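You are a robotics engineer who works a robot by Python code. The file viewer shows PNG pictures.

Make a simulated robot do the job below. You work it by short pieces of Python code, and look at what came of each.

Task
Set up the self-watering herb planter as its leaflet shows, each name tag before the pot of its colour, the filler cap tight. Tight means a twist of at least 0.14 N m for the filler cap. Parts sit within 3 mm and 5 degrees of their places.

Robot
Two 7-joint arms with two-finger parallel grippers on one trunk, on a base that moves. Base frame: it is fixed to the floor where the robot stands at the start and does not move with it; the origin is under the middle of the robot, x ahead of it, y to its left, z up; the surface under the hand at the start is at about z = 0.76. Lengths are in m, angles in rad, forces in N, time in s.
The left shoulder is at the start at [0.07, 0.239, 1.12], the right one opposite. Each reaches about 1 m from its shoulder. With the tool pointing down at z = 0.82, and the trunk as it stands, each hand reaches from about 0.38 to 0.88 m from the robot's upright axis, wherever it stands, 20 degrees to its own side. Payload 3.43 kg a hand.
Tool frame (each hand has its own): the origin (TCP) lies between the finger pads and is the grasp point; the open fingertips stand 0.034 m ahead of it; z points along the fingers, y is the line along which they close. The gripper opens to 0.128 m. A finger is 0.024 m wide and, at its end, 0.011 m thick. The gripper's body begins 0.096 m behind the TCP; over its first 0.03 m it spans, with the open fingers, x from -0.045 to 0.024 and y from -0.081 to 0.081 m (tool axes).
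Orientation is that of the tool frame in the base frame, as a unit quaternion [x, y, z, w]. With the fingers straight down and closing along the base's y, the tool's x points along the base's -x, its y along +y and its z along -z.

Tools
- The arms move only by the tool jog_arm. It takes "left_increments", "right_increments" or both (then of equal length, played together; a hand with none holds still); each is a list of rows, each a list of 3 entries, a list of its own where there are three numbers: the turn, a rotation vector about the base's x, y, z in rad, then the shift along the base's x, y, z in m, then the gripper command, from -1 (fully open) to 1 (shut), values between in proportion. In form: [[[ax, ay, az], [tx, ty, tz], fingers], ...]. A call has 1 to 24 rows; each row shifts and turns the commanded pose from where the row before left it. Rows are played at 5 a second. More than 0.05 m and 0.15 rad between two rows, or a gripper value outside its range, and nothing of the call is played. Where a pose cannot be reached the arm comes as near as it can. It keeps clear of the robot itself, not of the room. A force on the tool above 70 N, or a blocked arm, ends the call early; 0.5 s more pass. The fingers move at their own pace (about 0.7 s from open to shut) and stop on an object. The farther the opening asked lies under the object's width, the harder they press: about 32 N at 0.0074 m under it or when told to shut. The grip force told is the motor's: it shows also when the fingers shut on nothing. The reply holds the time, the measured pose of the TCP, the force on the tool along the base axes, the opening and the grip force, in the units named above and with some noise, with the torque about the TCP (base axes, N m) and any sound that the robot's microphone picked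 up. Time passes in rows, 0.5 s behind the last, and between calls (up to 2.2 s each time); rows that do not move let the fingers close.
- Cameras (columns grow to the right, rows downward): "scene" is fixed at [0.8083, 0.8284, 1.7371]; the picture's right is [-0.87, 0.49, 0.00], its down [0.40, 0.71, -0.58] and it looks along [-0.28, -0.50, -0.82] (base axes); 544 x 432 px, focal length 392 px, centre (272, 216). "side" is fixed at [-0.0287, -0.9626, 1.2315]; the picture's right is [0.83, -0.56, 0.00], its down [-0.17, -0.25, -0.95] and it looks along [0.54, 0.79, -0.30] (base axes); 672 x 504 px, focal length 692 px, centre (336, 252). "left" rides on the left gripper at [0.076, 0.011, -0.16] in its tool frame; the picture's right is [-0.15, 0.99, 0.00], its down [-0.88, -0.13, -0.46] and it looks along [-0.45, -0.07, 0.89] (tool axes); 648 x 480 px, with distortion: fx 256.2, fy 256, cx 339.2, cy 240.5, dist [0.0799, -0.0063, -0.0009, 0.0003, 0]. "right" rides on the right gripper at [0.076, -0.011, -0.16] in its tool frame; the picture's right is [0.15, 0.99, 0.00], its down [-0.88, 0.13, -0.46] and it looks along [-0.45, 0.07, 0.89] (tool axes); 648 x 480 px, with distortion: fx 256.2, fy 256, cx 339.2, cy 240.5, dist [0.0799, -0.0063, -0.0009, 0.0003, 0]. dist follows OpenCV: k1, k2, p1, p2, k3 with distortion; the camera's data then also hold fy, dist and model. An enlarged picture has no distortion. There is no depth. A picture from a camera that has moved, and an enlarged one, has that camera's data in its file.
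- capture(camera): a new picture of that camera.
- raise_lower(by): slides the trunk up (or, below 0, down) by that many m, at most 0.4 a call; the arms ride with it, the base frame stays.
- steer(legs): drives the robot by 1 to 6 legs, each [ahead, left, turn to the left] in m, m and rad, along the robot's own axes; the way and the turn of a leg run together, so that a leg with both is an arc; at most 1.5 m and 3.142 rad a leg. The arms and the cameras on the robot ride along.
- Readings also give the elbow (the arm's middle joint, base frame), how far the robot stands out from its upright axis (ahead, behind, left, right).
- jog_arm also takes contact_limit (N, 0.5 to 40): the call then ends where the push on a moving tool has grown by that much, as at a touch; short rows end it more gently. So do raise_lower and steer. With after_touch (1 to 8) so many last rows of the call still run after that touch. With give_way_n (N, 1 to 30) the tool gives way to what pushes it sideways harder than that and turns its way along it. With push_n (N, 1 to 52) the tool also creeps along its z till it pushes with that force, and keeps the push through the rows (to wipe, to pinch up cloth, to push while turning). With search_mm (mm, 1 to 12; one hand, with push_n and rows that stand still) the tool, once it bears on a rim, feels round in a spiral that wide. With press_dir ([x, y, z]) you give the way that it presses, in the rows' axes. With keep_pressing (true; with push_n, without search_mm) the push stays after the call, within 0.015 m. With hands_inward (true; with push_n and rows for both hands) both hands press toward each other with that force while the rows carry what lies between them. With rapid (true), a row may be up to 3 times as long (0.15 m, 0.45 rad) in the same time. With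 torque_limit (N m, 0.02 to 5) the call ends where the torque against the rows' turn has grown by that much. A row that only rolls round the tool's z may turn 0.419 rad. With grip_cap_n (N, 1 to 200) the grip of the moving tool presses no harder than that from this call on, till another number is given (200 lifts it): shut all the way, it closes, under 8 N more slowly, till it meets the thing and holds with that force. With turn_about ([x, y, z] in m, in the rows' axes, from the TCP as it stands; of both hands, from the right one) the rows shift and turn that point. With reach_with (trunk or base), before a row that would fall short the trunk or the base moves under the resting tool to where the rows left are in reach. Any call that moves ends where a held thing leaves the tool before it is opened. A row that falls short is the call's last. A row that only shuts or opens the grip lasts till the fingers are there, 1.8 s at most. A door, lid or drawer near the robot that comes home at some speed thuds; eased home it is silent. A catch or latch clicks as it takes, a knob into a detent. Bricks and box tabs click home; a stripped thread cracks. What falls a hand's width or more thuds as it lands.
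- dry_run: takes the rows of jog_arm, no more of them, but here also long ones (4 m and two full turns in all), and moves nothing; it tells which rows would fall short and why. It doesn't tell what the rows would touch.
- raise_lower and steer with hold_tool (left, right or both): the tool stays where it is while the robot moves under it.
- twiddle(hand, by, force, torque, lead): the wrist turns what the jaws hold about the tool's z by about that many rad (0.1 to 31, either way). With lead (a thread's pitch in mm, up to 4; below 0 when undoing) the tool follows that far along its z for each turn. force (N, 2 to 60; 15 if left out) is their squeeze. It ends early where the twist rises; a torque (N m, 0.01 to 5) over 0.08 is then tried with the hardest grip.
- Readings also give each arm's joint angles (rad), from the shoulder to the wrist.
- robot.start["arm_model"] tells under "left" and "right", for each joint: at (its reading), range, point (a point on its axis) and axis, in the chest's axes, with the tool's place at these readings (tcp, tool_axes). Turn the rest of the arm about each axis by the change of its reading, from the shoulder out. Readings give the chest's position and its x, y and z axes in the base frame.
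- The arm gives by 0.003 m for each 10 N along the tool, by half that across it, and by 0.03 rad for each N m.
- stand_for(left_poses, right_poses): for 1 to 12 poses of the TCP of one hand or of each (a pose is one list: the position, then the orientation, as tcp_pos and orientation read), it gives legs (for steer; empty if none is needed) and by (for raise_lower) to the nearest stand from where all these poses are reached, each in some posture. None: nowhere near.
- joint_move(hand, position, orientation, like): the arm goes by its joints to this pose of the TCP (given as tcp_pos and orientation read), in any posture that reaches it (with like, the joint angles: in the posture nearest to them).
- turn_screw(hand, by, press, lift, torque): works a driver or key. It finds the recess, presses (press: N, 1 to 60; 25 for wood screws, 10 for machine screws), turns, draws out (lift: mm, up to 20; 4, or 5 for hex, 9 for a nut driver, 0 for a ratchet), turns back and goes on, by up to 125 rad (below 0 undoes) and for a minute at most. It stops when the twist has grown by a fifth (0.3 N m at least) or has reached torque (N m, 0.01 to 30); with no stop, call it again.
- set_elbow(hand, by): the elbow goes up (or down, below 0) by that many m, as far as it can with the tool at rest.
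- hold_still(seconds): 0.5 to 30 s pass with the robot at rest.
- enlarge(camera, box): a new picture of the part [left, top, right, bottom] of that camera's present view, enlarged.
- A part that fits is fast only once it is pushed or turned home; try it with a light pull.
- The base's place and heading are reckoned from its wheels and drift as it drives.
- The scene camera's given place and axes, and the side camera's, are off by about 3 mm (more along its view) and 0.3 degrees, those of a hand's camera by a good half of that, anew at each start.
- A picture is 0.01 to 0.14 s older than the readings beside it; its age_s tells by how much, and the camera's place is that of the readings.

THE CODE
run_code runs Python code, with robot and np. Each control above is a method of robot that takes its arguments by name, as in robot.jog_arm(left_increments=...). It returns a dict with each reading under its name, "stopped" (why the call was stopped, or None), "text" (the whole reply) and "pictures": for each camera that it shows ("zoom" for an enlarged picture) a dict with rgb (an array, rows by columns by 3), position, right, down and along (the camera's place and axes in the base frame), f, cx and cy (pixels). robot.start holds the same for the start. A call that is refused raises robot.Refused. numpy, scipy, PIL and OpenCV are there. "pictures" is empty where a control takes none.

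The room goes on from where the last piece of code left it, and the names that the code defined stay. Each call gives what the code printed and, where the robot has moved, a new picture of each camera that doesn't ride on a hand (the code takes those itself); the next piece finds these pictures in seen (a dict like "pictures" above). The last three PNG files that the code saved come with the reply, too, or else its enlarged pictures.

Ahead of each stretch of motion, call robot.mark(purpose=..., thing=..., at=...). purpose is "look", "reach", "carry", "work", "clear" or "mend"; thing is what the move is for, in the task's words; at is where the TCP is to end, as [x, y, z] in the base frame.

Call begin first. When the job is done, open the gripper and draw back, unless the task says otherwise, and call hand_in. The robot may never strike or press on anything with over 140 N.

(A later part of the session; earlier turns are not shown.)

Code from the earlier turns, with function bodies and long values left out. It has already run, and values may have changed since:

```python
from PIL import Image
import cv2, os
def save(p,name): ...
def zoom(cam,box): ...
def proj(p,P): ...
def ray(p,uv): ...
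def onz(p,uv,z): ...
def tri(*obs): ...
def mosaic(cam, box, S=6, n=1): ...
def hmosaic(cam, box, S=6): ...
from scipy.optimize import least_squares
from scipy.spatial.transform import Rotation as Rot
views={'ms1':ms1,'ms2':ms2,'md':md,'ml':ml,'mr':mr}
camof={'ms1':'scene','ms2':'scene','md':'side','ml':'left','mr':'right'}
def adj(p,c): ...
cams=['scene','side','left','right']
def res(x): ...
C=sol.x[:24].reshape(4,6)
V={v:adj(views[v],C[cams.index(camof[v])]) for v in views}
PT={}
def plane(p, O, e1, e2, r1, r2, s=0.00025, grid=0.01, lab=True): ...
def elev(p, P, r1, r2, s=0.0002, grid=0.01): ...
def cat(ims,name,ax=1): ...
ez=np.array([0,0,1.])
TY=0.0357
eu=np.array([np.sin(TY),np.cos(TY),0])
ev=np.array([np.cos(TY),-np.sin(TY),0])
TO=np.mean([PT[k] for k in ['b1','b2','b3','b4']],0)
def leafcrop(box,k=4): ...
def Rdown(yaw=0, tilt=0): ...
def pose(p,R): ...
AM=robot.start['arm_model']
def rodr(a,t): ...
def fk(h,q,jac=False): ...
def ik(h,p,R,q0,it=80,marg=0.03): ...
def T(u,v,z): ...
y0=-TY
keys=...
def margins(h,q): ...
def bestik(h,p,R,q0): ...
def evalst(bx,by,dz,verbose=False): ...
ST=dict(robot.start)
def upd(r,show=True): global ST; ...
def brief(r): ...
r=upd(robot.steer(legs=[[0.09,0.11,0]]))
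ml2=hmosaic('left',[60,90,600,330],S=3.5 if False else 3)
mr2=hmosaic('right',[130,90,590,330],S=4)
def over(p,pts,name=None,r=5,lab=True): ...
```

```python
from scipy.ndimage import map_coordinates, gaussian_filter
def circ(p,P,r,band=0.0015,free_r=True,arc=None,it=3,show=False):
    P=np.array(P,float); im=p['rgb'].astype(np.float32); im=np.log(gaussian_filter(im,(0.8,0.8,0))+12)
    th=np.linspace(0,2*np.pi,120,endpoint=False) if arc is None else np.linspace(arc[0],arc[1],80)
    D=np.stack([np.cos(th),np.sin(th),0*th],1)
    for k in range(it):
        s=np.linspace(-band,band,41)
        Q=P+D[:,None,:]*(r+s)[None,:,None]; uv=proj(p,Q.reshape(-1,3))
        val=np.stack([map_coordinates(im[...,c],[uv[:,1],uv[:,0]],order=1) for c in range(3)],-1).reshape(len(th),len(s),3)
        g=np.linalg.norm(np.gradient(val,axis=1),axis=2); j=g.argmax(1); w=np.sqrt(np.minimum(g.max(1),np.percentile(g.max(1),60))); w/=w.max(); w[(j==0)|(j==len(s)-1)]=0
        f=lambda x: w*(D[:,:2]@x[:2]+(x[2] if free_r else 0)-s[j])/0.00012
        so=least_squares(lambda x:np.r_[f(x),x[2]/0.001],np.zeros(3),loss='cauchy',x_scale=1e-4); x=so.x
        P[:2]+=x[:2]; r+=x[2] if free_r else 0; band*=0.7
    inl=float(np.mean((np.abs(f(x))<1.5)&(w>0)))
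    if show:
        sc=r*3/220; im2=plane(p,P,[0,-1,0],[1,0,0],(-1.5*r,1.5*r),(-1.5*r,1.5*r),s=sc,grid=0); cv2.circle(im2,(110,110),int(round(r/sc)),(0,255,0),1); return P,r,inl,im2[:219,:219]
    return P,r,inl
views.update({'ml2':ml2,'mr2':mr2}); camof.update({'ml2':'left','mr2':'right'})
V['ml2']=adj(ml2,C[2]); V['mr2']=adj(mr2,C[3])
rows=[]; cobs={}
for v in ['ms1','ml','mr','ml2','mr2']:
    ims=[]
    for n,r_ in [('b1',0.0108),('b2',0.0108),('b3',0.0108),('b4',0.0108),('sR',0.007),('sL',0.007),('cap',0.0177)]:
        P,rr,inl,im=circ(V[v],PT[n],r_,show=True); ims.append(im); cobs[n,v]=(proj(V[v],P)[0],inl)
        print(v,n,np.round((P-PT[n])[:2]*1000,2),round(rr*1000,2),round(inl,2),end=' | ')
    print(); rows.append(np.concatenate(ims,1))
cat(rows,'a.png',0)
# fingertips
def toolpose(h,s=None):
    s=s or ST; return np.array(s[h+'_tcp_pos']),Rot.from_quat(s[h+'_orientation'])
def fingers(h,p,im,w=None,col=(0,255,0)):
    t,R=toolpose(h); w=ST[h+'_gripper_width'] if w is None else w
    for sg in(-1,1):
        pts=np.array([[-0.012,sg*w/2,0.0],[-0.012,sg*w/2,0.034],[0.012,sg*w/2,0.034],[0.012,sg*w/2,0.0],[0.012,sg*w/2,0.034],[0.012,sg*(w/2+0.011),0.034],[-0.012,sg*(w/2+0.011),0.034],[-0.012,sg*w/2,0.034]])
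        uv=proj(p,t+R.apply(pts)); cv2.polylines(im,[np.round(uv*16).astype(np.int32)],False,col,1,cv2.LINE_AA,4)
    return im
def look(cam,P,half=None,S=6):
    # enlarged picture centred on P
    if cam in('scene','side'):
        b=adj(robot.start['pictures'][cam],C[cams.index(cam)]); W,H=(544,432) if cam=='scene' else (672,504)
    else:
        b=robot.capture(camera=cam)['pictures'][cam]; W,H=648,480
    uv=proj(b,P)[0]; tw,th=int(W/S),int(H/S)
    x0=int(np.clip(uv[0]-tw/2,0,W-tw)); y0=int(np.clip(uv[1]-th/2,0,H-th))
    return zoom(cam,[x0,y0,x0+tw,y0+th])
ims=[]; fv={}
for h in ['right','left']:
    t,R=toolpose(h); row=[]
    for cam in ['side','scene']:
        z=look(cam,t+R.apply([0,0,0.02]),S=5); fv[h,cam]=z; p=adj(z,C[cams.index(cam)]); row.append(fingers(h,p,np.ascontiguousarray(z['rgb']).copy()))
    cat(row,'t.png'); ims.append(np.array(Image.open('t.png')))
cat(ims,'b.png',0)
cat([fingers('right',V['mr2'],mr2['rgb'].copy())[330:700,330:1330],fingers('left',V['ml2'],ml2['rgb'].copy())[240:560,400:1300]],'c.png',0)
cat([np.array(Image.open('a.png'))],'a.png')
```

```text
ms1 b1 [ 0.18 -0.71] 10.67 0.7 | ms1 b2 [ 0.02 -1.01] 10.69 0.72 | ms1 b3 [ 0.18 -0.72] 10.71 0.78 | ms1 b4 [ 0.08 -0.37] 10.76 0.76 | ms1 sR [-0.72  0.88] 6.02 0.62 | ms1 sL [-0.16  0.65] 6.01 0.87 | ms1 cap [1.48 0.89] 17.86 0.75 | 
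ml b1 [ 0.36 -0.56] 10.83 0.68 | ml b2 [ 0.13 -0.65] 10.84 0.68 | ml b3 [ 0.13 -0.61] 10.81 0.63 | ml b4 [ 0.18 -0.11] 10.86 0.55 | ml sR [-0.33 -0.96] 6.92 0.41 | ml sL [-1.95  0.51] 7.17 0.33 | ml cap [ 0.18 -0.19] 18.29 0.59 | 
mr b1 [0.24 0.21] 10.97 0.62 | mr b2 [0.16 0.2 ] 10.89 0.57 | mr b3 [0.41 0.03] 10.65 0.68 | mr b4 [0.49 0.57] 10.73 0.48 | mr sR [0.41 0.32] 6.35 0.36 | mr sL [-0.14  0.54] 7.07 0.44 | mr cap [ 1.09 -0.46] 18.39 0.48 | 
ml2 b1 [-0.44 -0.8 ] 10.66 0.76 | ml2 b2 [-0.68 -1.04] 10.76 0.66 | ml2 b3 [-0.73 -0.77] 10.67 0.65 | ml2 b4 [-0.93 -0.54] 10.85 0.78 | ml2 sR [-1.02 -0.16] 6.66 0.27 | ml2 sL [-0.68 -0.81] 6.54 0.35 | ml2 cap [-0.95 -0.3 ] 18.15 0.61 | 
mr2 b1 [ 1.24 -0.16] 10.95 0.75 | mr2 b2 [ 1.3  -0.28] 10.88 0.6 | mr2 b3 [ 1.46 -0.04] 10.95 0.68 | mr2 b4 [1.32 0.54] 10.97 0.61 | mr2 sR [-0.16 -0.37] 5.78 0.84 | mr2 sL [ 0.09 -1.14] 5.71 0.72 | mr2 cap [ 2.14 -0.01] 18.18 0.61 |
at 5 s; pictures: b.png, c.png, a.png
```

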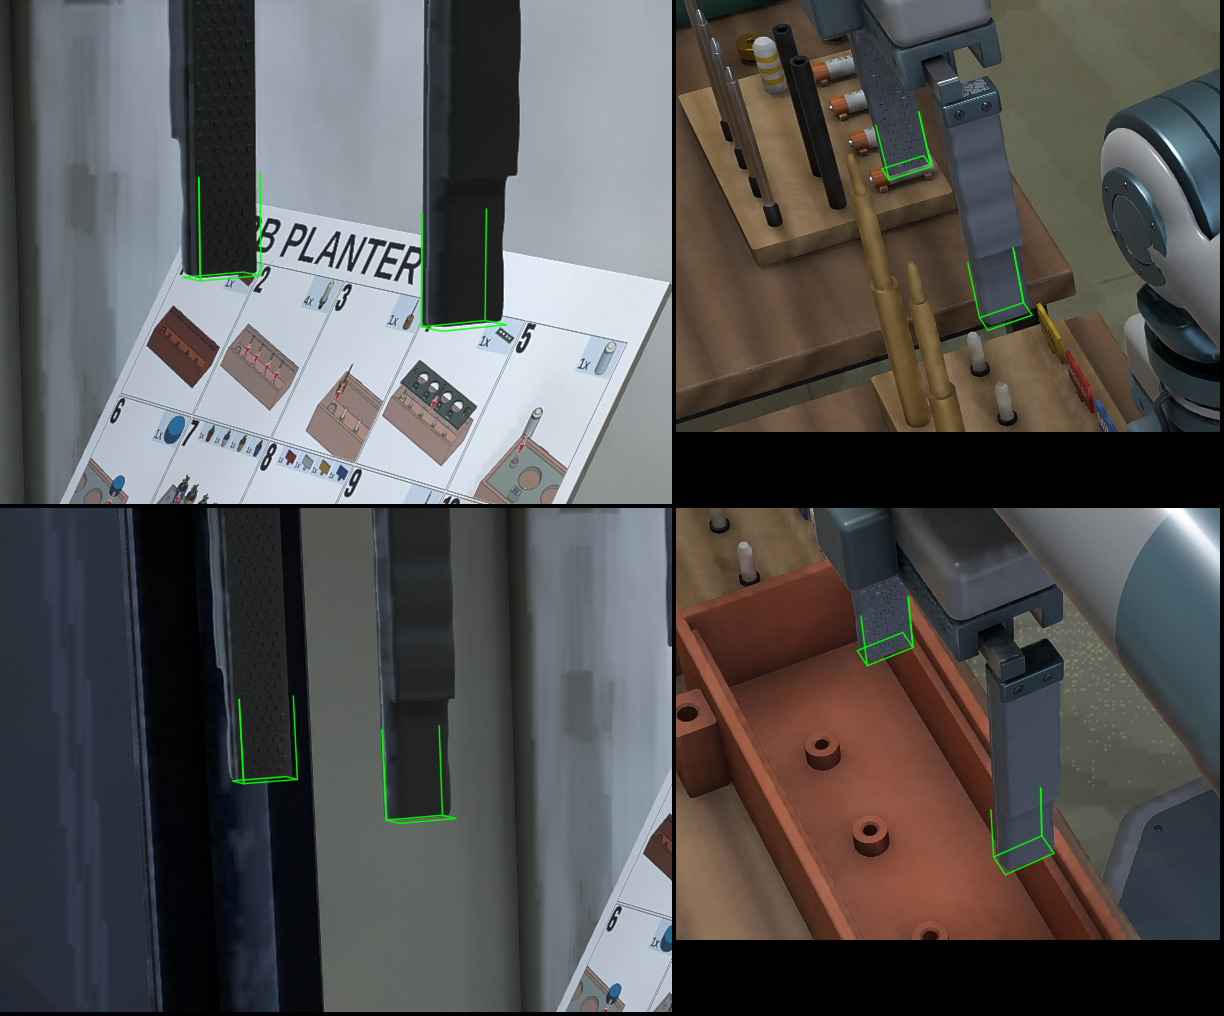

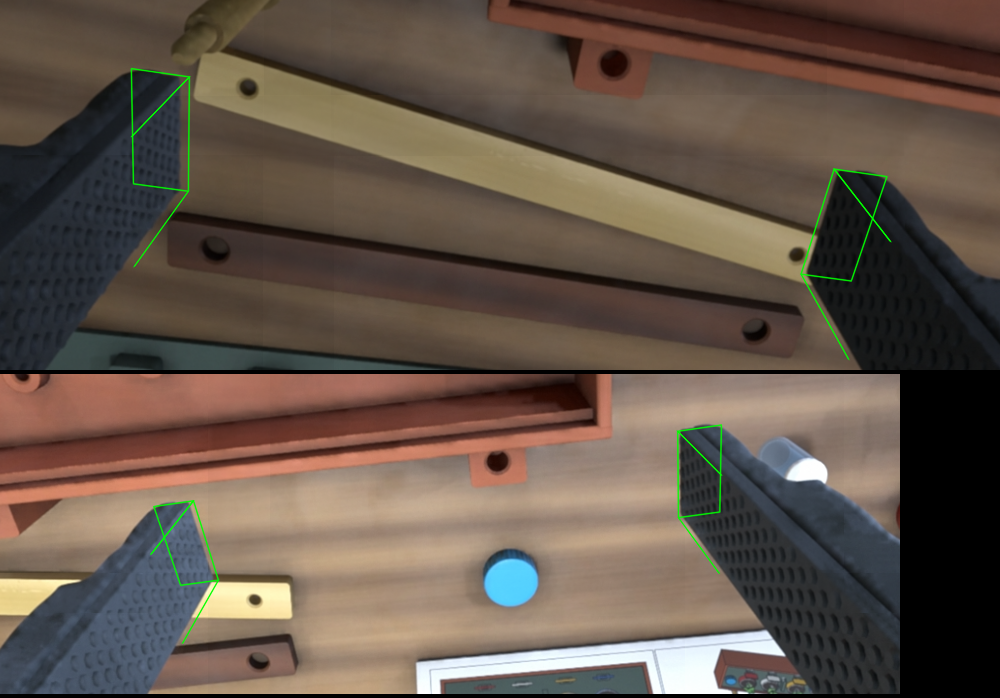

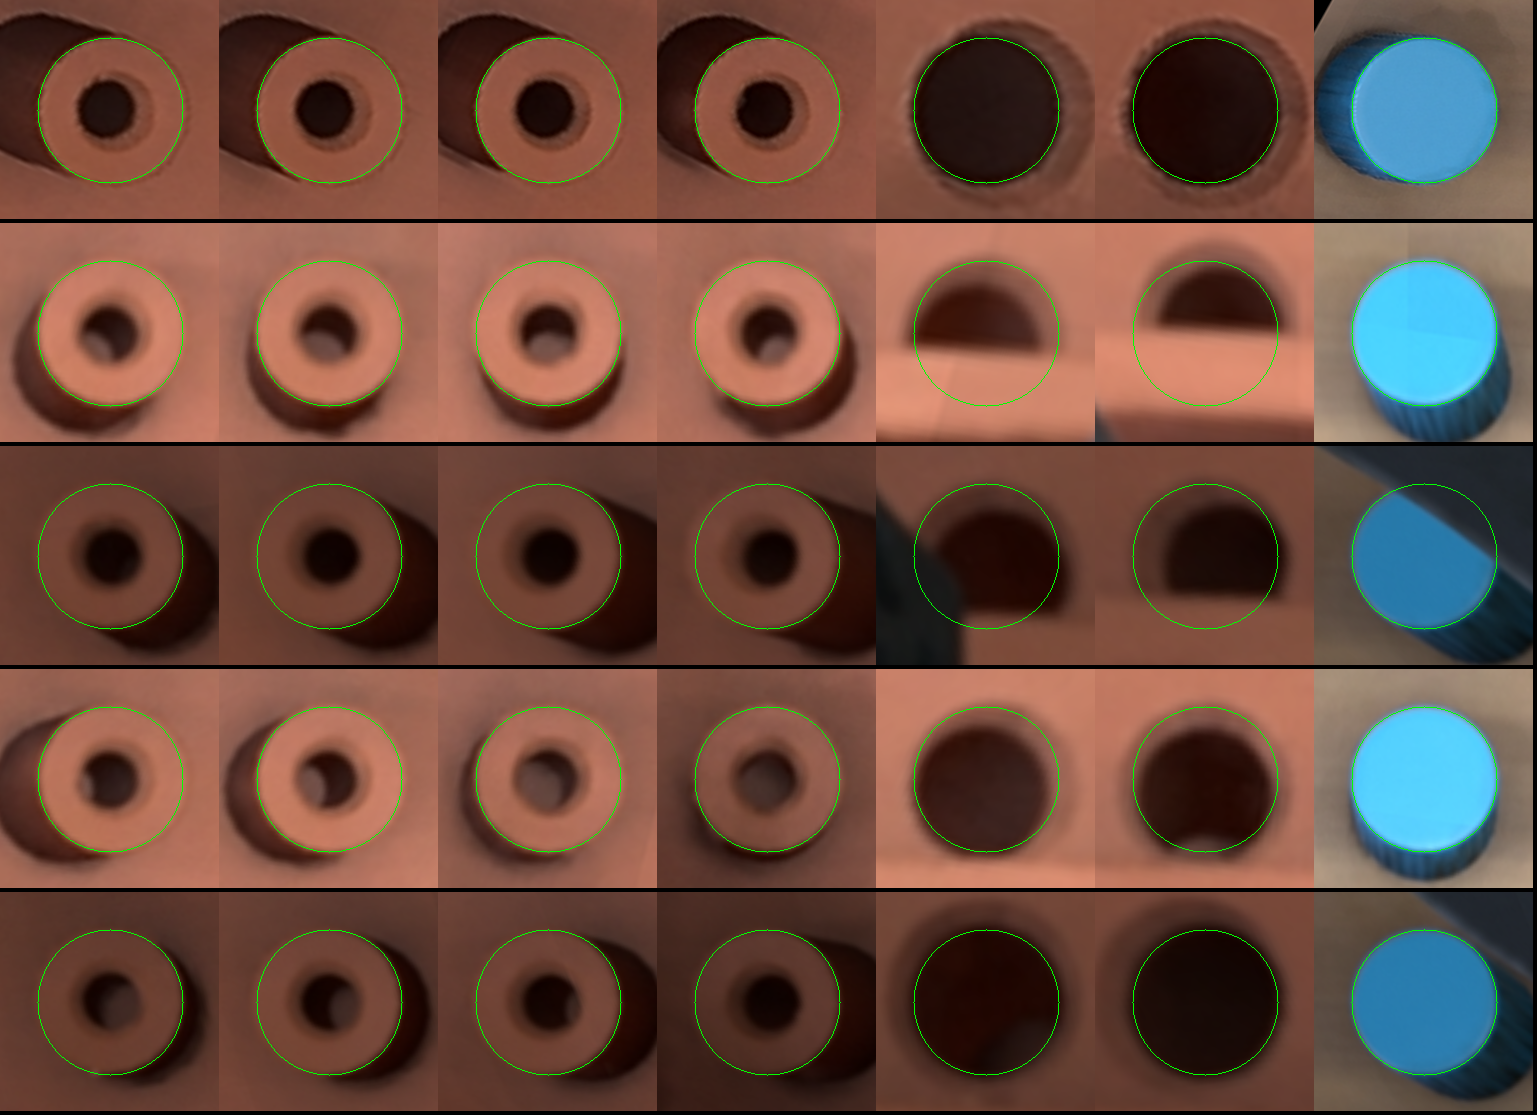

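```python
from scipy.spatial.transform import Slerp
from scipy.ndimage import gaussian_filter1d
GR={'left':-1.0,'right':-1.0}
def gcmd(w): return float(np.clip(1-2*w/0.128,-1,1))
def dense(h,wps,blend=0.02,v=0.045,wv=0.13):
    p0,R0=toolpose(h); P=[p0]; RR=[R0]; G=[GR[h]]
    for w in wps:
        P.append(np.array(w[0],float)); RR.append(w[1] if len(w)>1 and w[1] is not None else RR[-1]); G.append(w[2] if len(w)>2 and w[2] is not None else G[-1])
    P=np.array(P)
    c=[0]
    for i in range(1,len(P)):
        vv=wps[i-1][3] if len(wps[i-1])>3 else v
        c.append(c[-1]+max(np.linalg.norm(P[i]-P[i-1])/vv,(RR[i]*RR[i-1].inv()).magnitude()/wv,abs(G[i]-G[i-1])/0.5,1e-3))
    c=np.array(c); n=max(int(c[-1]*40),8); s=np.linspace(0,c[-1],n)
    Pd=np.stack([np.interp(s,c,P[:,k]) for k in range(3)],1); Gd=np.interp(s,c,G)
    if blend>0 and len(P)>2:
        sig=blend/v*40/1.5; m=min(n-1,int(4*sig)+1)
        ext=np.vstack([2*Pd[0]-Pd[m:0:-1],Pd,2*Pd[-1]-Pd[-2:-m-2:-1]]); Pd=gaussian_filter1d(ext,sig,axis=0,mode='nearest')[m:m+n]; Pd[0]=P[0]; Pd[-1]=P[-1]
    return s,Pd,Slerp(c,Rot.concatenate(RR)),Gd
def sample(D,N):
    s,Pd,sl,Gd=D
    vel=np.ones(N); 
    if N>=4: vel[0]=0.55; vel[-1]=0.4; vel[-2]=0.8
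    t=np.r_[0,np.cumsum(vel)]/vel.sum()*s[-1]; t=np.clip(t,0,s[-1])
    P=np.stack([np.interp(t,s,Pd[:,k]) for k in range(3)],1); R=sl(t); G=np.interp(t,s,Gd)
    return [[[float(x) for x in (R[i+1]*R[i].inv()).as_rotvec()],[float(x) for x in P[i+1]-P[i]],float(np.clip(G[i+1],-1,1))] for i in range(N)]
def plan(left=None,right=None,blend=0.02,v=0.045,hold=0,N=None):
    D={h:dense(h,w,blend,v) for h,w in [('left',left),('right',right)] if w}
    c=max(d[0][-1] for d in D.values()); N=N or int(np.ceil(c+(1.25 if c>2.5 else 0)))
    out={}
    for h,d in D.items():
        rows=sample(d,N); rows+= [[[0,0,0],[0,0,0],rows[-1][2]]]*hold; out[h+'_increments']=rows
    return out
def dry(pl):
    n=len(next(iter(pl.values())))
    if n>24:
        q={}
        for k,rows in pl.items():
            o=[]
            for i in range(0,n,2):
                ch=rows[i:i+2]; R=Rot.identity()
                for r_ in ch: R=Rot.from_rotvec(r_[0])*R
                o.append([[float(x) for x in R.as_rotvec()],[float(x) for x in np.sum([r_[1] for r_ in ch],0)],ch[-1][2]])
            q[k]=o
        pl=q
    return robot.dry_run(**pl)['text']
def go(left=None,right=None,blend=0.02,v=0.045,hold=0,N=None,check=True,show=True,**kw):
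    pl=plan(left,right,blend,v,hold,N); n=len(next(iter(pl.values())))
    if check:
        t=dry(pl)
        if 'every row is in reach' not in t: raise RuntimeError(t)
    for i in range(0,n,24):
        ch={k:r_[i:i+24] for k,r_ in pl.items()}
        r=upd(robot.jog_arm(**ch,**kw),show and i+24>=n)
        for k in ch: GR[k.split('_')[0]]=ch[k][-1][2]
        if r['stopped']:
            if not(show and i+24>=n): brief(r)
            break
    return r
def grip(h,g,n=1,**kw):
    GR[h]=g; return upd(robot.jog_arm(**{h+'_increments':[[[0,0,0],[0,0,0],g]]*n},**kw))
OFF=np.array([0.001,-0.0005,0])
Rw=Rdown(-0.04,np.radians(10))
def tcp_for(G,R,zt): return np.array(G)-R.apply([0,0,zt])
def wickp(n): return tcp_for([*(PT[n]+OFF)[:2],0.8155],Rw,0.024)
p=wickp('w4'); print(p)
robot.mark(purpose='reach',thing='wick',at=p.tolist())
r=go(right=[([0.542,-0.06,1.05],Rdown(-0.03,0.12),gcmd(0.07)),(p+[0,0,0.10],Rw,gcmd(0.032)),(p+[0,0,0.035],Rw,None,0.03)],left=[([0.50,0.60,1.04],Rdown(0),gcmd(0.04))])
def hcam(h,p):
    # apply the mount correction (found with the tool pointing down, yaw 0) in the tool frame
    c=C[cams.index(h)]; R0=Rot.from_quat([0,1,0,0]); R=toolpose(h)[1]; M=R*R0.inv()
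    return adj(p,np.r_[M.apply(c[:3]),M.apply(c[3:])])
def see(cam,P,S=6):
    z=look(cam,P,S=S); return hcam(cam,z) if cam in('left','right') else adj(z,C[cams.index(cam)])
def mark(p,im,P,col=(255,0,255),r=6):
    uv=proj(p,P)[0]; cv2.drawMarker(im,(int(round(uv[0])),int(round(uv[1]))),col,cv2.MARKER_CROSS,2*r,1); return im
def line(p,im,A,B,col=(255,0,255)):
    uv=proj(p,[A,B]); cv2.polylines(im,[np.round(uv*16).astype(np.int32)],False,col,1,cv2.LINE_AA,4); return im
def ring(p,im,P,r,col=(255,0,255)):
    th=np.linspace(0,2*np.pi,48); uv=proj(p,np.array(P)+r*np.stack([np.cos(th),np.sin(th),0*th],1)); cv2.polylines(im,[np.round(uv*16).astype(np.int32)],True,col,1,cv2.LINE_AA,4); return im
ims=[]
for cam in ['right','side','scene']:
    z=see(cam,PT['w4']+[0,0,0.005]); im=fingers('right',z,z['rgb'].copy()); ring(z,im,PT['w4']+(OFF if cam=='right' else 0),0.003); ring(z,im,PT['w4']+(OFF if cam=='right' else 0)-ez*0.0295,0.0068); ims.append(im)
cat(ims,'a.png')
```

```text
[ 0.5424 -0.0863  0.8391]
t 8.2 stopped: None ["left joints allow a turn about the tool's z of: [0.524, -5.411]", "right joints allow a turn about the tool's z of: [4.887, -1.92]"] base [0.0873, 0.1084, -0.003] chest [0.0943, 0.1121, 1.2676]
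L p=[0.497, 0.5989, 1.0388] yaw/tilt/roll=-0.004,0.002,0.002 F=[0.2, -0.2, 0.1] M=[-0.02, 0.0, 0.01] w=0.0403 g=0.1 el=[0.206, 0.7768, 1.2664] q=[1.342, 1.539, -1.307, 2.199, -1.56, 1.6, -2.487]
R p=[0.5408, -0.0858, 0.8757] yaw/tilt/roll=-0.042,0.174,0.002 F=[-0.4, -0.1, 0.3] M=[0.03, -0.03, 0.0] w=0.0321 g=0.1 el=[0.4544, -0.4207, 1.1444] q=[1.182, 0.82, -1.634, 2.321, -2.18, 1.503, -1.564]
at 8 s; pictures: scene, side, a.png
```

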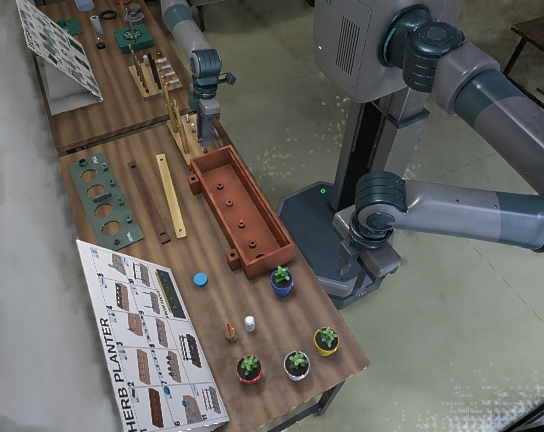

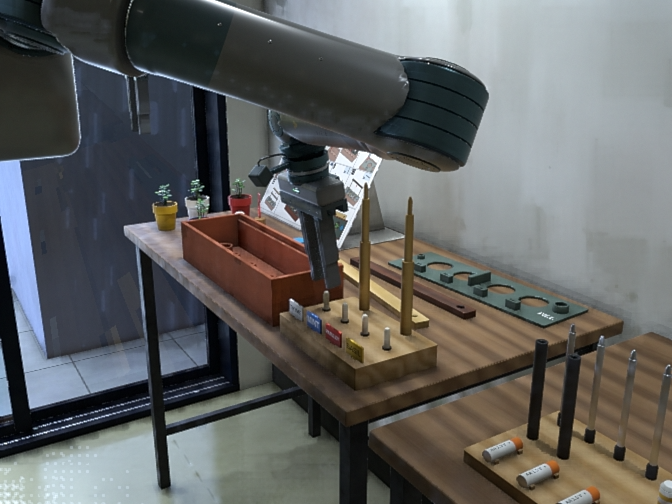

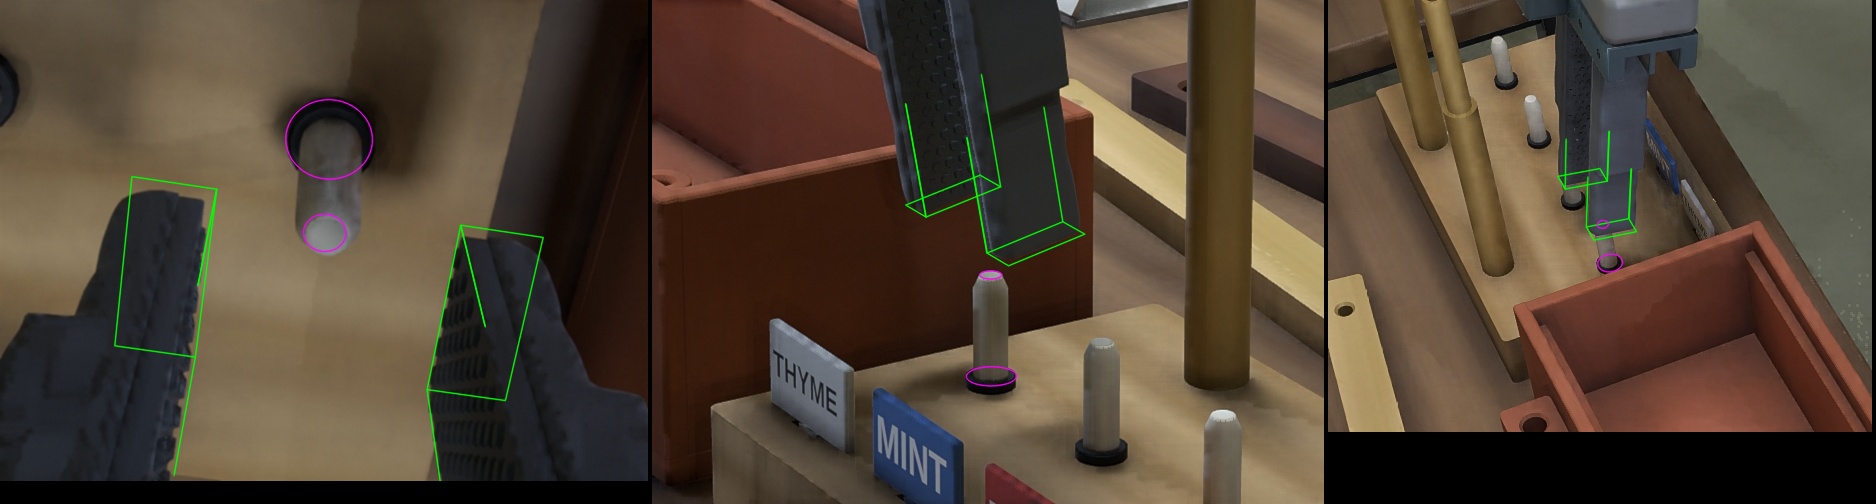

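```python
C[3][:3]+=[-0.0005,0.0007,0]; OFF=np.array([0.0006,0.0002,0])
p=wickp('w4')
r=go(right=[(p,Rw)],v=0.015,check=False)
r=grip('right',1.0)
def held(h,P):
    t,R=toolpose(h); return R.inv().apply(np.array(P)-t)
wick_fl=held('right',[*(PT['w4']+OFF)[:2],0.7935]); print('flange bottom in tool',wick_fl)
z0=see('right',PT['w4']); im0=fingers('right',z0,z0['rgb'].copy())
robot.mark(purpose='carry',thing='wick',at=(p+PT['b1']-[*PT['w4'][:2],0.7935]).tolist())
t,R=toolpose('right')
r=go(right=[(t+[0,0,0.03],Rw)],v=0.012,check=False)
t,R=toolpose('right'); F=t+R.apply(wick_fl)
ims=[im0]
for cam in ['right','side']:
    z=see(cam,F); im=z['rgb'].copy(); ring(z,im,F,0.0068); ring(z,im,F-ez*0.012,0.004); ims.append(im)
cat(ims,'a.png')
```

```text
t 9.3 stopped: None ["right joints allow a turn about the tool's z of: [5.061, -1.92]"] base [0.0873, 0.1084, -0.003] chest [0.0944, 0.1121, 1.2676]
L p=[0.4977, 0.5995, 1.0404] yaw/tilt/roll=-0.004,0.002,0.002 F=[0.4, 0.5, -0.6] M=[0.01, -0.01, 0.0] w=0.0403 g=0.1 el=[0.2095, 0.778, 1.2637] q=[1.342, 1.538, -1.307, 2.197, -1.56, 1.602, -2.487]
R p=[0.5427, -0.0865, 0.8387] yaw/tilt/roll=-0.042,0.174,-0.000 F=[0.8, 0.5, -0.5] M=[-0.01, -0.01, 0.0] w=0.0321 g=0.0 el=[0.4475, -0.4166, 1.125] q=[1.121, 0.81, -1.663, 2.265, -2.258, 1.454, -1.581]
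t 9.9 stopped: None ["right joints allow a turn about the tool's z of: [5.061, -1.92]"] base [0.0873, 0.1084, -0.003] chest [0.0943, 0.1124, 1.2676]
L p=[0.4976, 0.5998, 1.0403] yaw/tilt/roll=-0.004,0.002,0.002 F=[-0.9, -0.4, -1.1] M=[-0.01, -0.05, -0.02] w=0.0403 g=0.0 el=[0.2095, 0.778, 1.2637] q=[1.342, 1.538, -1.307, 2.197, -1.56, 1.602, -2.487]
R p=[0.5428, -0.0863, 0.8389] yaw/tilt/roll=-0.040,0.172,-0.001 F=[-0.5, 0.7, -0.6] M=[0.06, 0.01, 0.02] w=0.008 g=32.1 el=[0.4475, -0.4166, 1.125] q=[1.122, 0.81, -1.663, 2.265, -2.255, 1.454, -1.583]
flange bottom in tool [0.0045 0.0007 0.0453]
t 11.7 stopped: None ["right joints allow a turn about the tool's z of: [5.061, -1.92]"] base [0.0873, 0.1083, -0.003] chest [0.0944, 0.1121, 1.2676]
L p=[0.4977, 0.5996, 1.0404] yaw/tilt/roll=-0.004,0.002,0.002 F=[-0.5, 0.6, -0.1] M=[-0.03, 0.02, 0.01] w=0.0403 g=0.0 el=[0.2095, 0.778, 1.2637] q=[1.342, 1.538, -1.307, 2.197, -1.56, 1.602, -2.487]
R p=[0.5435, -0.0875, 0.8679] yaw/tilt/roll=-0.042,0.174,-0.000 F=[-0.3, -0.1, -0.3] M=[-0.02, 0.02, 0.01] w=0.008 g=31.7 el=[0.4527, -0.4171, 1.1408] q=[1.166, 0.817, -1.634, 2.306, -2.196, 1.496, -1.573]
at 12 s; pictures: scene, side, a.png
```

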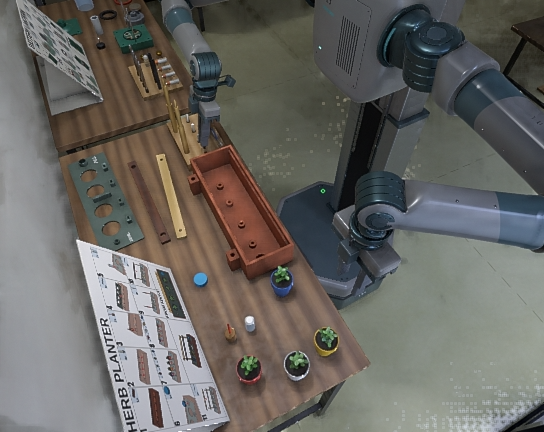

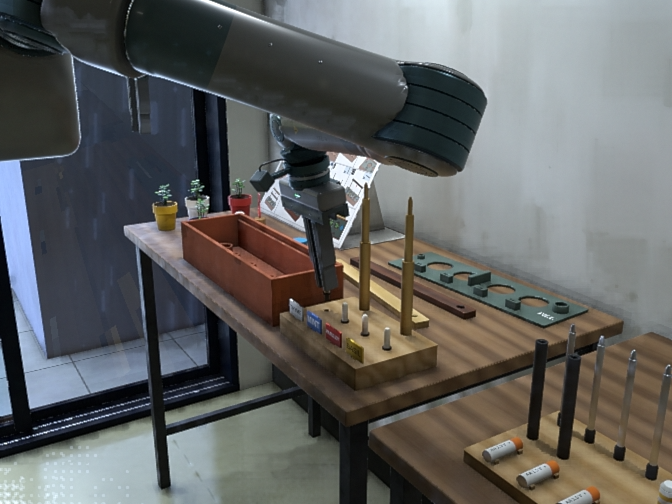

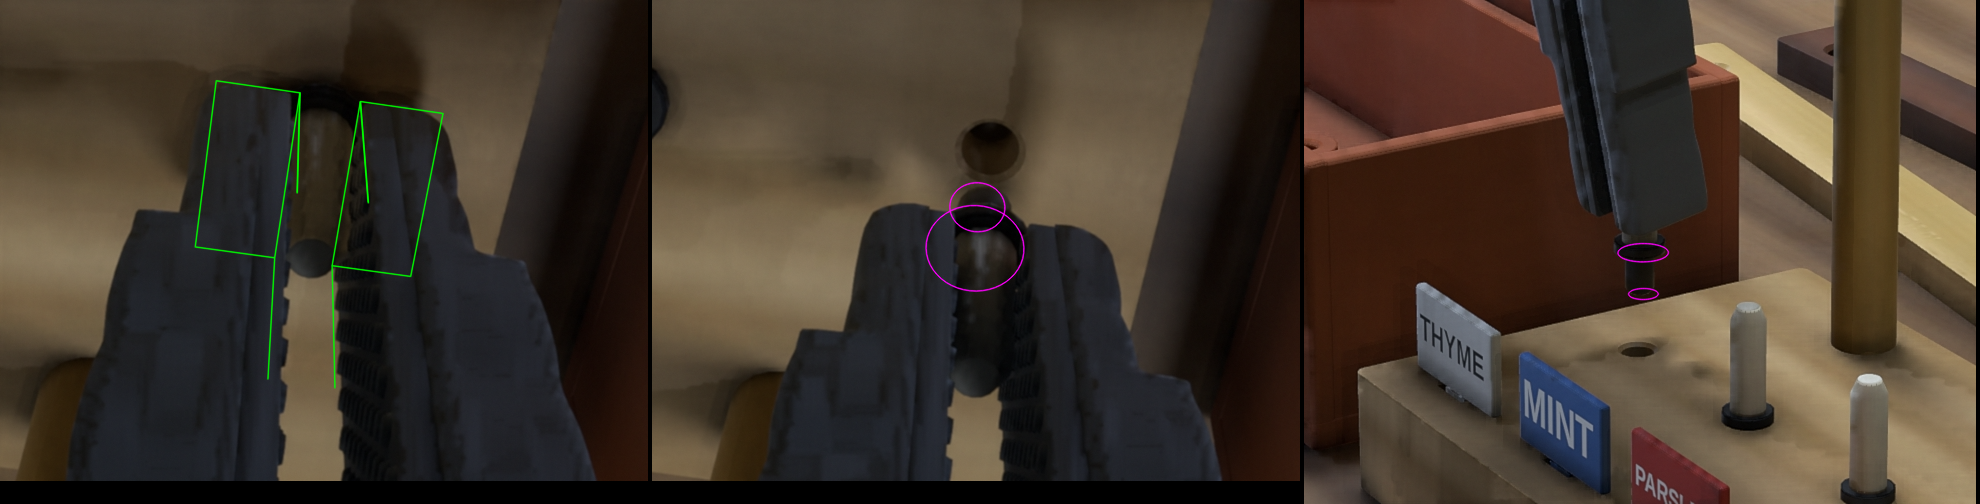

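```python
wick_fl[1]=0.0003
def boss(n): P=PT[n]+OFF; P[2]=0.7842; return P
def tcp_held(P,R,off): return np.array(P)-R.apply(off)
def carry_wick(n,lift=None):
    q=tcp_held(boss(n),Rw,wick_fl); t,R=toolpose('right')
    wps=[([t[0],t[1],0.935],Rw),([q[0],q[1],0.935],Rw),(q+[0,0,0.05],Rw),(q+[0,0,0.018],Rw,None,0.02)]
    if lift: wps=[(t+[0,0,0.018],Rw,None,0.015)]+wps
    return go(right=wps,blend=0.015,hold=1)
def check_wick(n,name='a.png'):
    t,R=toolpose('right'); F=t+R.apply(wick_fl); print('flange - boss',F-boss(n)); ims=[]
    for cam in ['right','scene']:
        o=0 if cam=='right' else -OFF
        z=see(cam,boss(n)+ez*0.005); im=z['rgb'].copy()
        if cam=='right':
            im=np.clip(im.astype(float)*1.8,0,255).astype(np.uint8)
            P,rr,inl=circ(z,boss(n),0.0109,arc=(np.pi*0.45,np.pi*1.55),free_r=False); print('boss seen - model',P-boss(n),inl)
        ring(z,im,F-ez*0.012+o,0.0035); ring(z,im,boss(n)+o,0.0109,(0,255,0))
        ims.append(im if cam=='right' else cv2.resize(im[136:296,192:352],(480,480),interpolation=cv2.INTER_CUBIC))
    cat(ims,name)
carry_wick('b1'); check_wick('b1')
```

```text
t 14.1 stopped: None ["right joints allow a turn about the tool's z of: [4.712, -2.094]"] base [0.0873, 0.1084, -0.003] chest [0.0953, 0.114, 1.267]
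L p=[0.4973, 0.5995, 1.0406] yaw/tilt/roll=-0.004,0.002,0.002 F=[-0.4, 0.1, -0.3] M=[0.0, -0.01, 0.03] w=0.0403 g=0.1 el=[0.2095, 0.778, 1.2637] q=[1.344, 1.538, -1.306, 2.199, -1.559, 1.606, -2.484]
R p=[0.5577, 0.059, 0.8475] yaw/tilt/roll=-0.032,0.182,-0.003 F=[-0.5, -0.2, -0.3] M=[0.0, 0.04, 0.0] w=0.008 g=32.3 el=[0.5281, -0.2789, 1.1071] q=[1.166, 0.435, -1.67, 2.117, -2.206, 1.571, -1.396]
flange - boss [0.0001 0.0022 0.0179]
boss seen - model [0.0012 0.     0.    ] 0.65
at 14 s; pictures: scene, side, a.png
```

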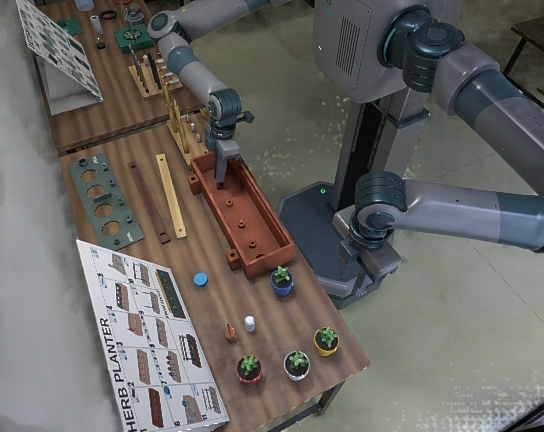

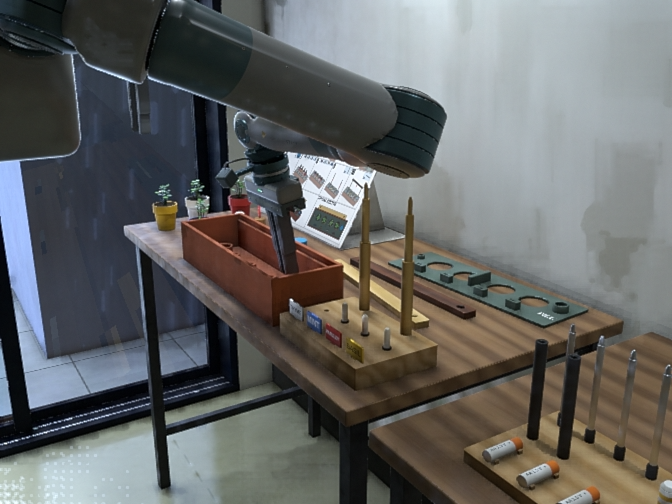

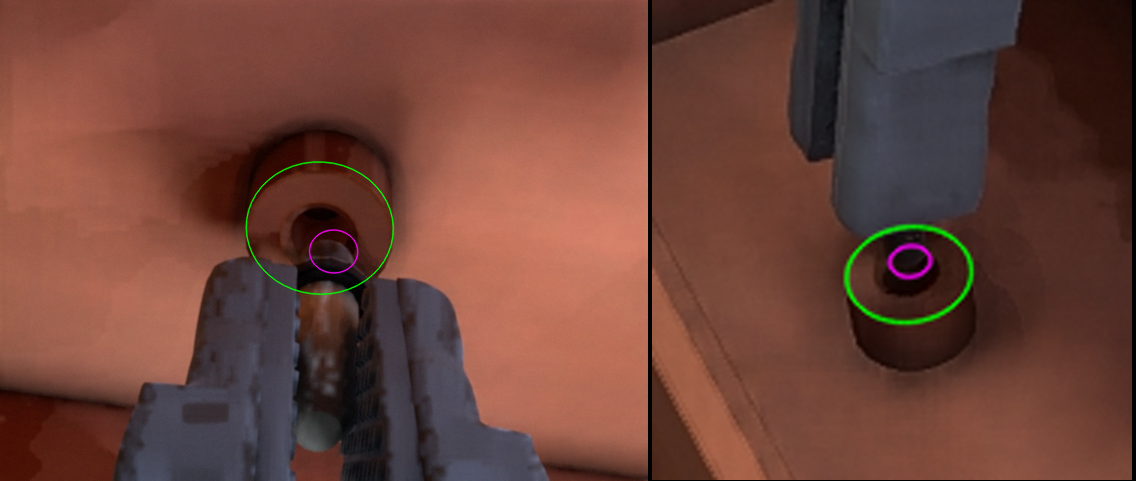

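```python
r=upd(robot.hold_still(seconds=0.5)); check_wick('b1')
```

```text
t 14.6 stopped: None [] base [0.0873, 0.1084, -0.003] chest [0.0953, 0.1141, 1.267]
L p=[0.4974, 0.5997, 1.0405] yaw/tilt/roll=-0.004,0.002,0.002 F=[0.4, -0.3, 0.4] M=[0.0, 0.03, 0.0] w=0.0403 g=0.0 el=[0.2095, 0.778, 1.2637] q=[1.344, 1.538, -1.306, 2.199, -1.559, 1.606, -2.484]
R p=[0.5576, 0.0589, 0.8474] yaw/tilt/roll=-0.034,0.180,-0.003 F=[0.2, 0.1, -0.5] M=[0.02, 0.02, -0.03] w=0.008 g=32.1 el=[0.5291, -0.2783, 1.1046] q=[1.166, 0.435, -1.67, 2.117, -2.206, 1.571, -1.396]
flange - boss [-0.0001  0.0021  0.0178]
boss seen - model [0.0012 0.0001 0.    ] 0.7375
at 15 s; pictures: scene, side, a.png
```

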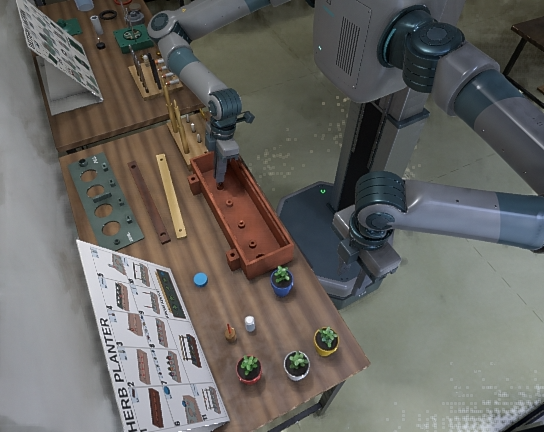

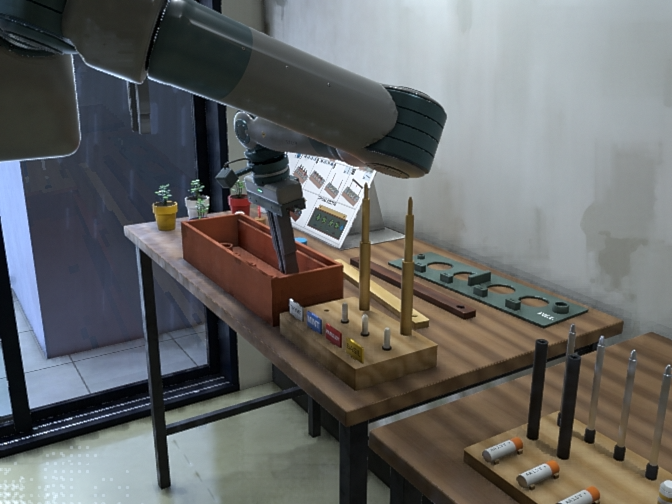

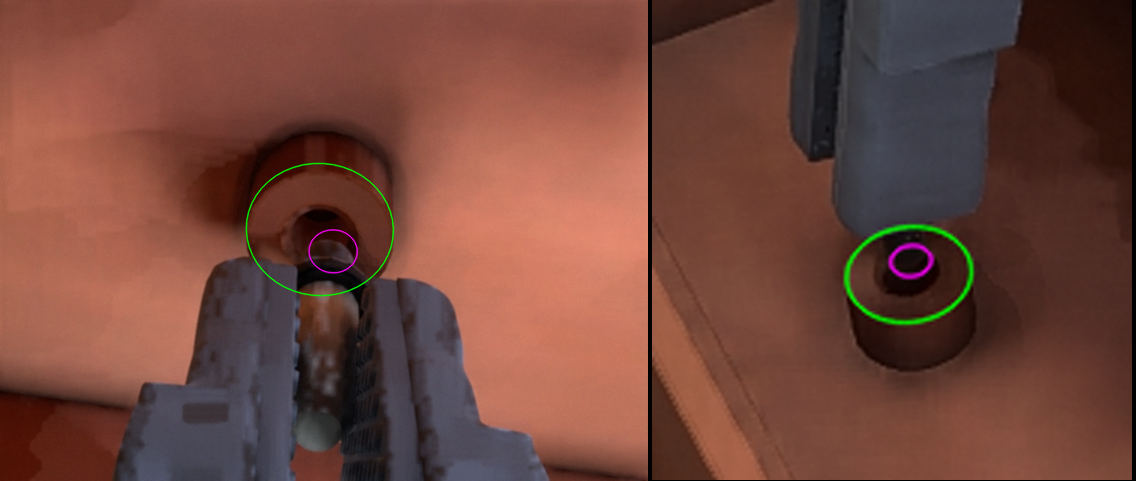

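```python
def press_wick(n,dxy=(0.0005,0),lim=18):
    B=boss(n)+[dxy[0],dxy[1],0]; q=tcp_held(B,Rw,wick_fl)
    robot.mark(purpose='work',thing='wick',at=q.tolist())
    r=go(right=[(q+[0,0,0.015],Rw,None,0.003),(q+[0,0,-0.006],Rw,None,0.004)],blend=0,hold=2,check=False,contact_limit=lim)
    t,R=toolpose('right'); print('flange - boss',t+R.apply(wick_fl)-boss(n)); return r
press_wick('b1'); check_wick('b1')
```

```text
t 16.7 stopped: None ["right joints allow a turn about the tool's z of: [4.887, -2.094]", 'heard: snap'] base [0.0873, 0.1083, -0.003] chest [0.0939, 0.1129, 1.2668]
L p=[0.4962, 0.5989, 1.0396] yaw/tilt/roll=-0.004,0.002,0.002 F=[-0.5, 0.5, -0.4] M=[-0.03, -0.01, -0.01] w=0.0403 g=0.0 el=[0.2075, 0.7788, 1.2675] q=[1.344, 1.536, -1.306, 2.197, -1.56, 1.604, -2.484]
R p=[0.5578, 0.0566, 0.8287] yaw/tilt/roll=-0.042,0.176,0.004 F=[-0.7, 0.5, 14.5] M=[0.0, -0.06, 0.02] w=0.008 g=32.4 el=[0.5214, -0.2831, 1.0949] q=[1.14, 0.44, -1.686, 2.089, -2.236, 1.539, -1.405]
flange - boss [-0.      0.0001 -0.0009]
flange - boss [-0.      0.0001 -0.0009]
boss seen - model [0.0009 0.0006 0.    ] 0.5625
at 17 s; pictures: scene, side, a.png
```

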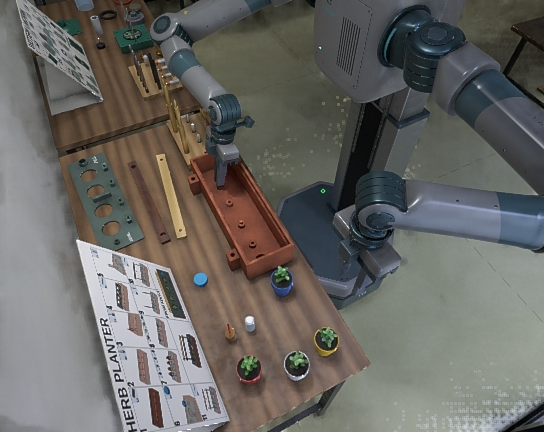

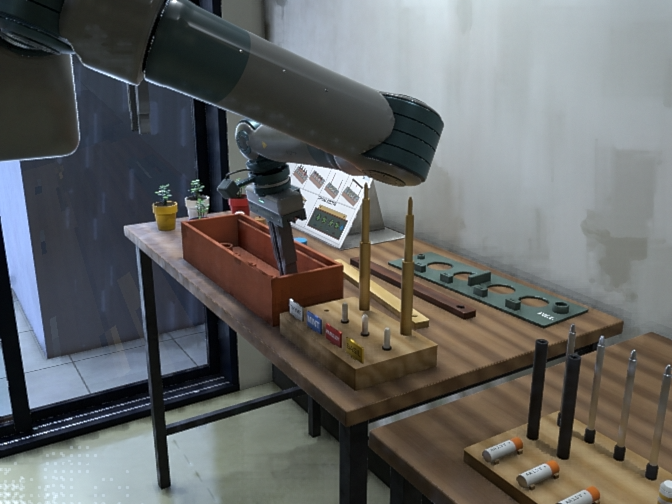

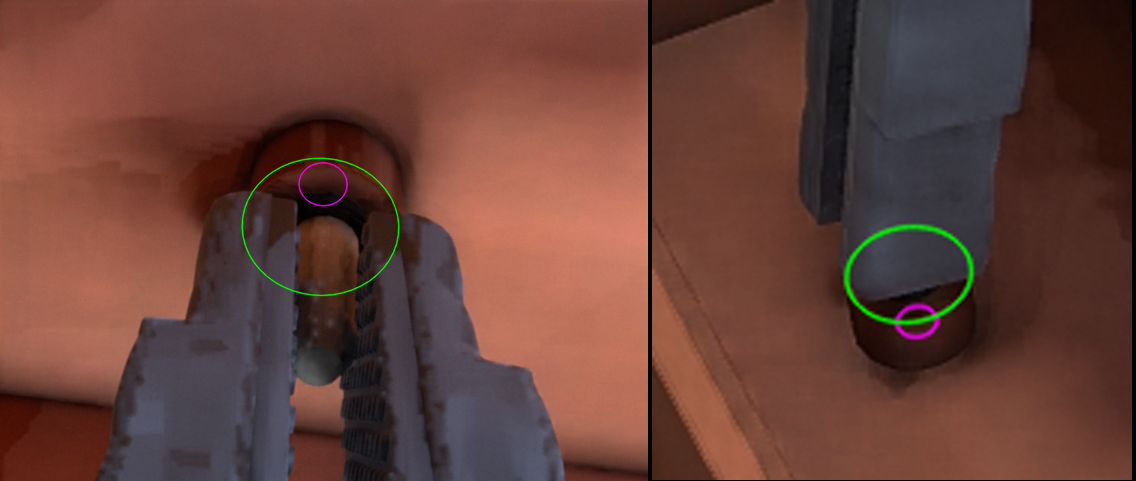

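```python
r=upd(robot.jog_arm(right_increments=[[[0,0,0],[0,0,0.0015],1],[[0,0,0],[0,0,0],1],[[0,0,0],[0,0,0],1]]))
```

```text
t 17.4 stopped: None ["right joints allow a turn about the tool's z of: [4.887, -2.094]"] base [0.0873, 0.1084, -0.003] chest [0.0939, 0.1135, 1.2666]
L p=[0.4965, 0.5991, 1.0395] yaw/tilt/roll=-0.004,0.002,0.002 F=[0.5, 0.4, -0.3] M=[-0.01, 0.02, 0.04] w=0.0403 g=0.1 el=[0.2076, 0.7766, 1.2652] q=[1.344, 1.536, -1.306, 2.199, -1.559, 1.606, -2.484]
R p=[0.5578, 0.0564, 0.8287] yaw/tilt/roll=-0.042,0.176,0.004 F=[1.3, 1.9, 9.0] M=[0.12, -0.05, 0.05] w=0.008 g=31.9 el=[0.5255, -0.2794, 1.0987] q=[1.14, 0.442, -1.684, 2.093, -2.236, 1.538, -1.405]
at 17 s; pictures: scene, side
```

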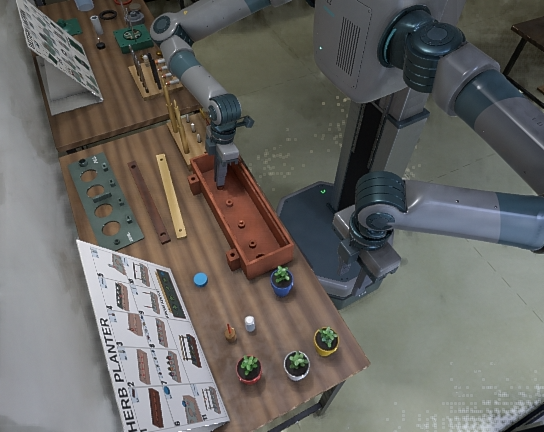

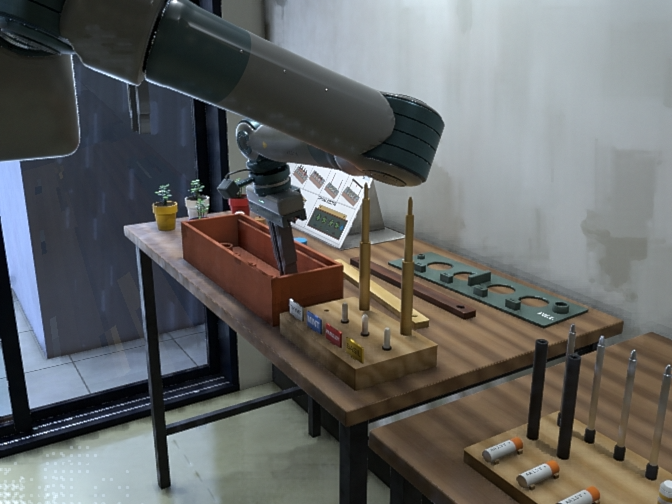

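```python
def tug(h,pull=2.5):
    dz=(ST[h+'_force'][2]+pull)*0.0003; z0=ST[h+'_tcp_pos'][2]; g=GR[h]
    r=upd(robot.jog_arm(**{h+'_increments':[[[0,0,0],[0,0,dz*0.7],g],[[0,0,0],[0,0,dz*0.3],g],[[0,0,0],[0,0,0],g],[[0,0,0],[0,0,0],g]]}))
    print('tug: rose',round(ST[h+'_tcp_pos'][2]-z0,4),'Fz',ST[h+'_force'][2]); return r
r=tug('right')
```

```text
t 18.3 stopped: None ["right joints allow a turn about the tool's z of: [4.887, -2.094]"] base [0.0873, 0.1084, -0.003] chest [0.0962, 0.1136, 1.2672]
L p=[0.4967, 0.5991, 1.0397] yaw/tilt/roll=-0.004,0.002,0.002 F=[-0.8, 0.4, -0.4] M=[0.01, -0.02, -0.01] w=0.0403 g=0.0 el=[0.2076, 0.7812, 1.2658] q=[1.344, 1.538, -1.306, 2.199, -1.559, 1.606, -2.484]
R p=[0.5579, 0.0565, 0.8287] yaw/tilt/roll=-0.043,0.174,0.006 F=[0.5, 2.4, 1.9] M=[0.13, -0.03, -0.02] w=0.008 g=31.6 el=[0.5243, -0.2815, 1.0963] q=[1.14, 0.442, -1.684, 2.091, -2.232, 1.538, -1.405]
tug: rose 0.0 Fz 1.9
at 18 s; pictures: scene, side
```

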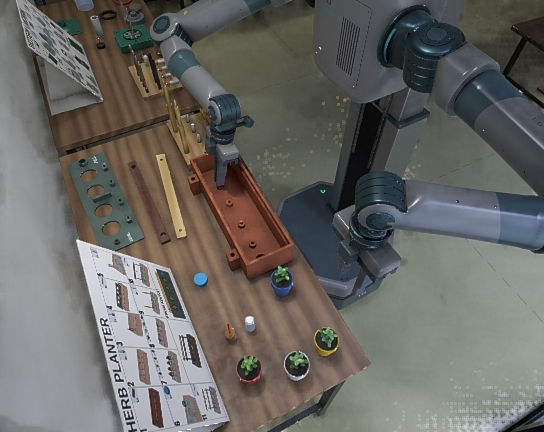

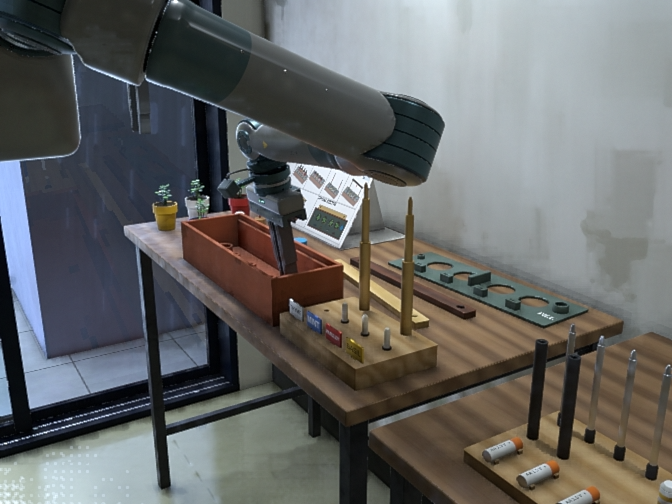

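```python
def tug(h,pull=2.5,k=0.0004):
    dz=(ST[h+'_force'][2]+pull)*k; z0=ST[h+'_tcp_pos'][2]; g=GR[h]
    r=upd(robot.jog_arm(**{h+'_increments':[[[0,0,0],[0,0,dz*0.7],g],[[0,0,0],[0,0,dz*0.3],g],[[0,0,0],[0,0,0],g],[[0,0,0],[0,0,0],g]]}))
    print('tug: rose',round(ST[h+'_tcp_pos'][2]-z0,4),'Fz',ST[h+'_force'][2]); return r
r=tug('right')
```

```text
t 19.2 stopped: None ["right joints allow a turn about the tool's z of: [4.887, -2.094]"] base [0.0873, 0.1084, -0.003] chest [0.0958, 0.1139, 1.2673]
L p=[0.4961, 0.5993, 1.0406] yaw/tilt/roll=-0.004,0.002,0.002 F=[-0.7, 0.2, -0.5] M=[-0.01, 0.02, -0.01] w=0.0403 g=0.0 el=[0.2076, 0.7812, 1.2658] q=[1.346, 1.538, -1.306, 2.201, -1.559, 1.606, -2.482]
R p=[0.5579, 0.0563, 0.8288] yaw/tilt/roll=-0.041,0.174,0.006 F=[2.2, 3.5, -3.3] M=[0.19, -0.11, 0.01] w=0.008 g=32.4 el=[0.5237, -0.2818, 1.1002] q=[1.14, 0.443, -1.684, 2.096, -2.234, 1.536, -1.405]
tug: rose 0.0001 Fz -3.3
at 19 s; pictures: scene, side
```

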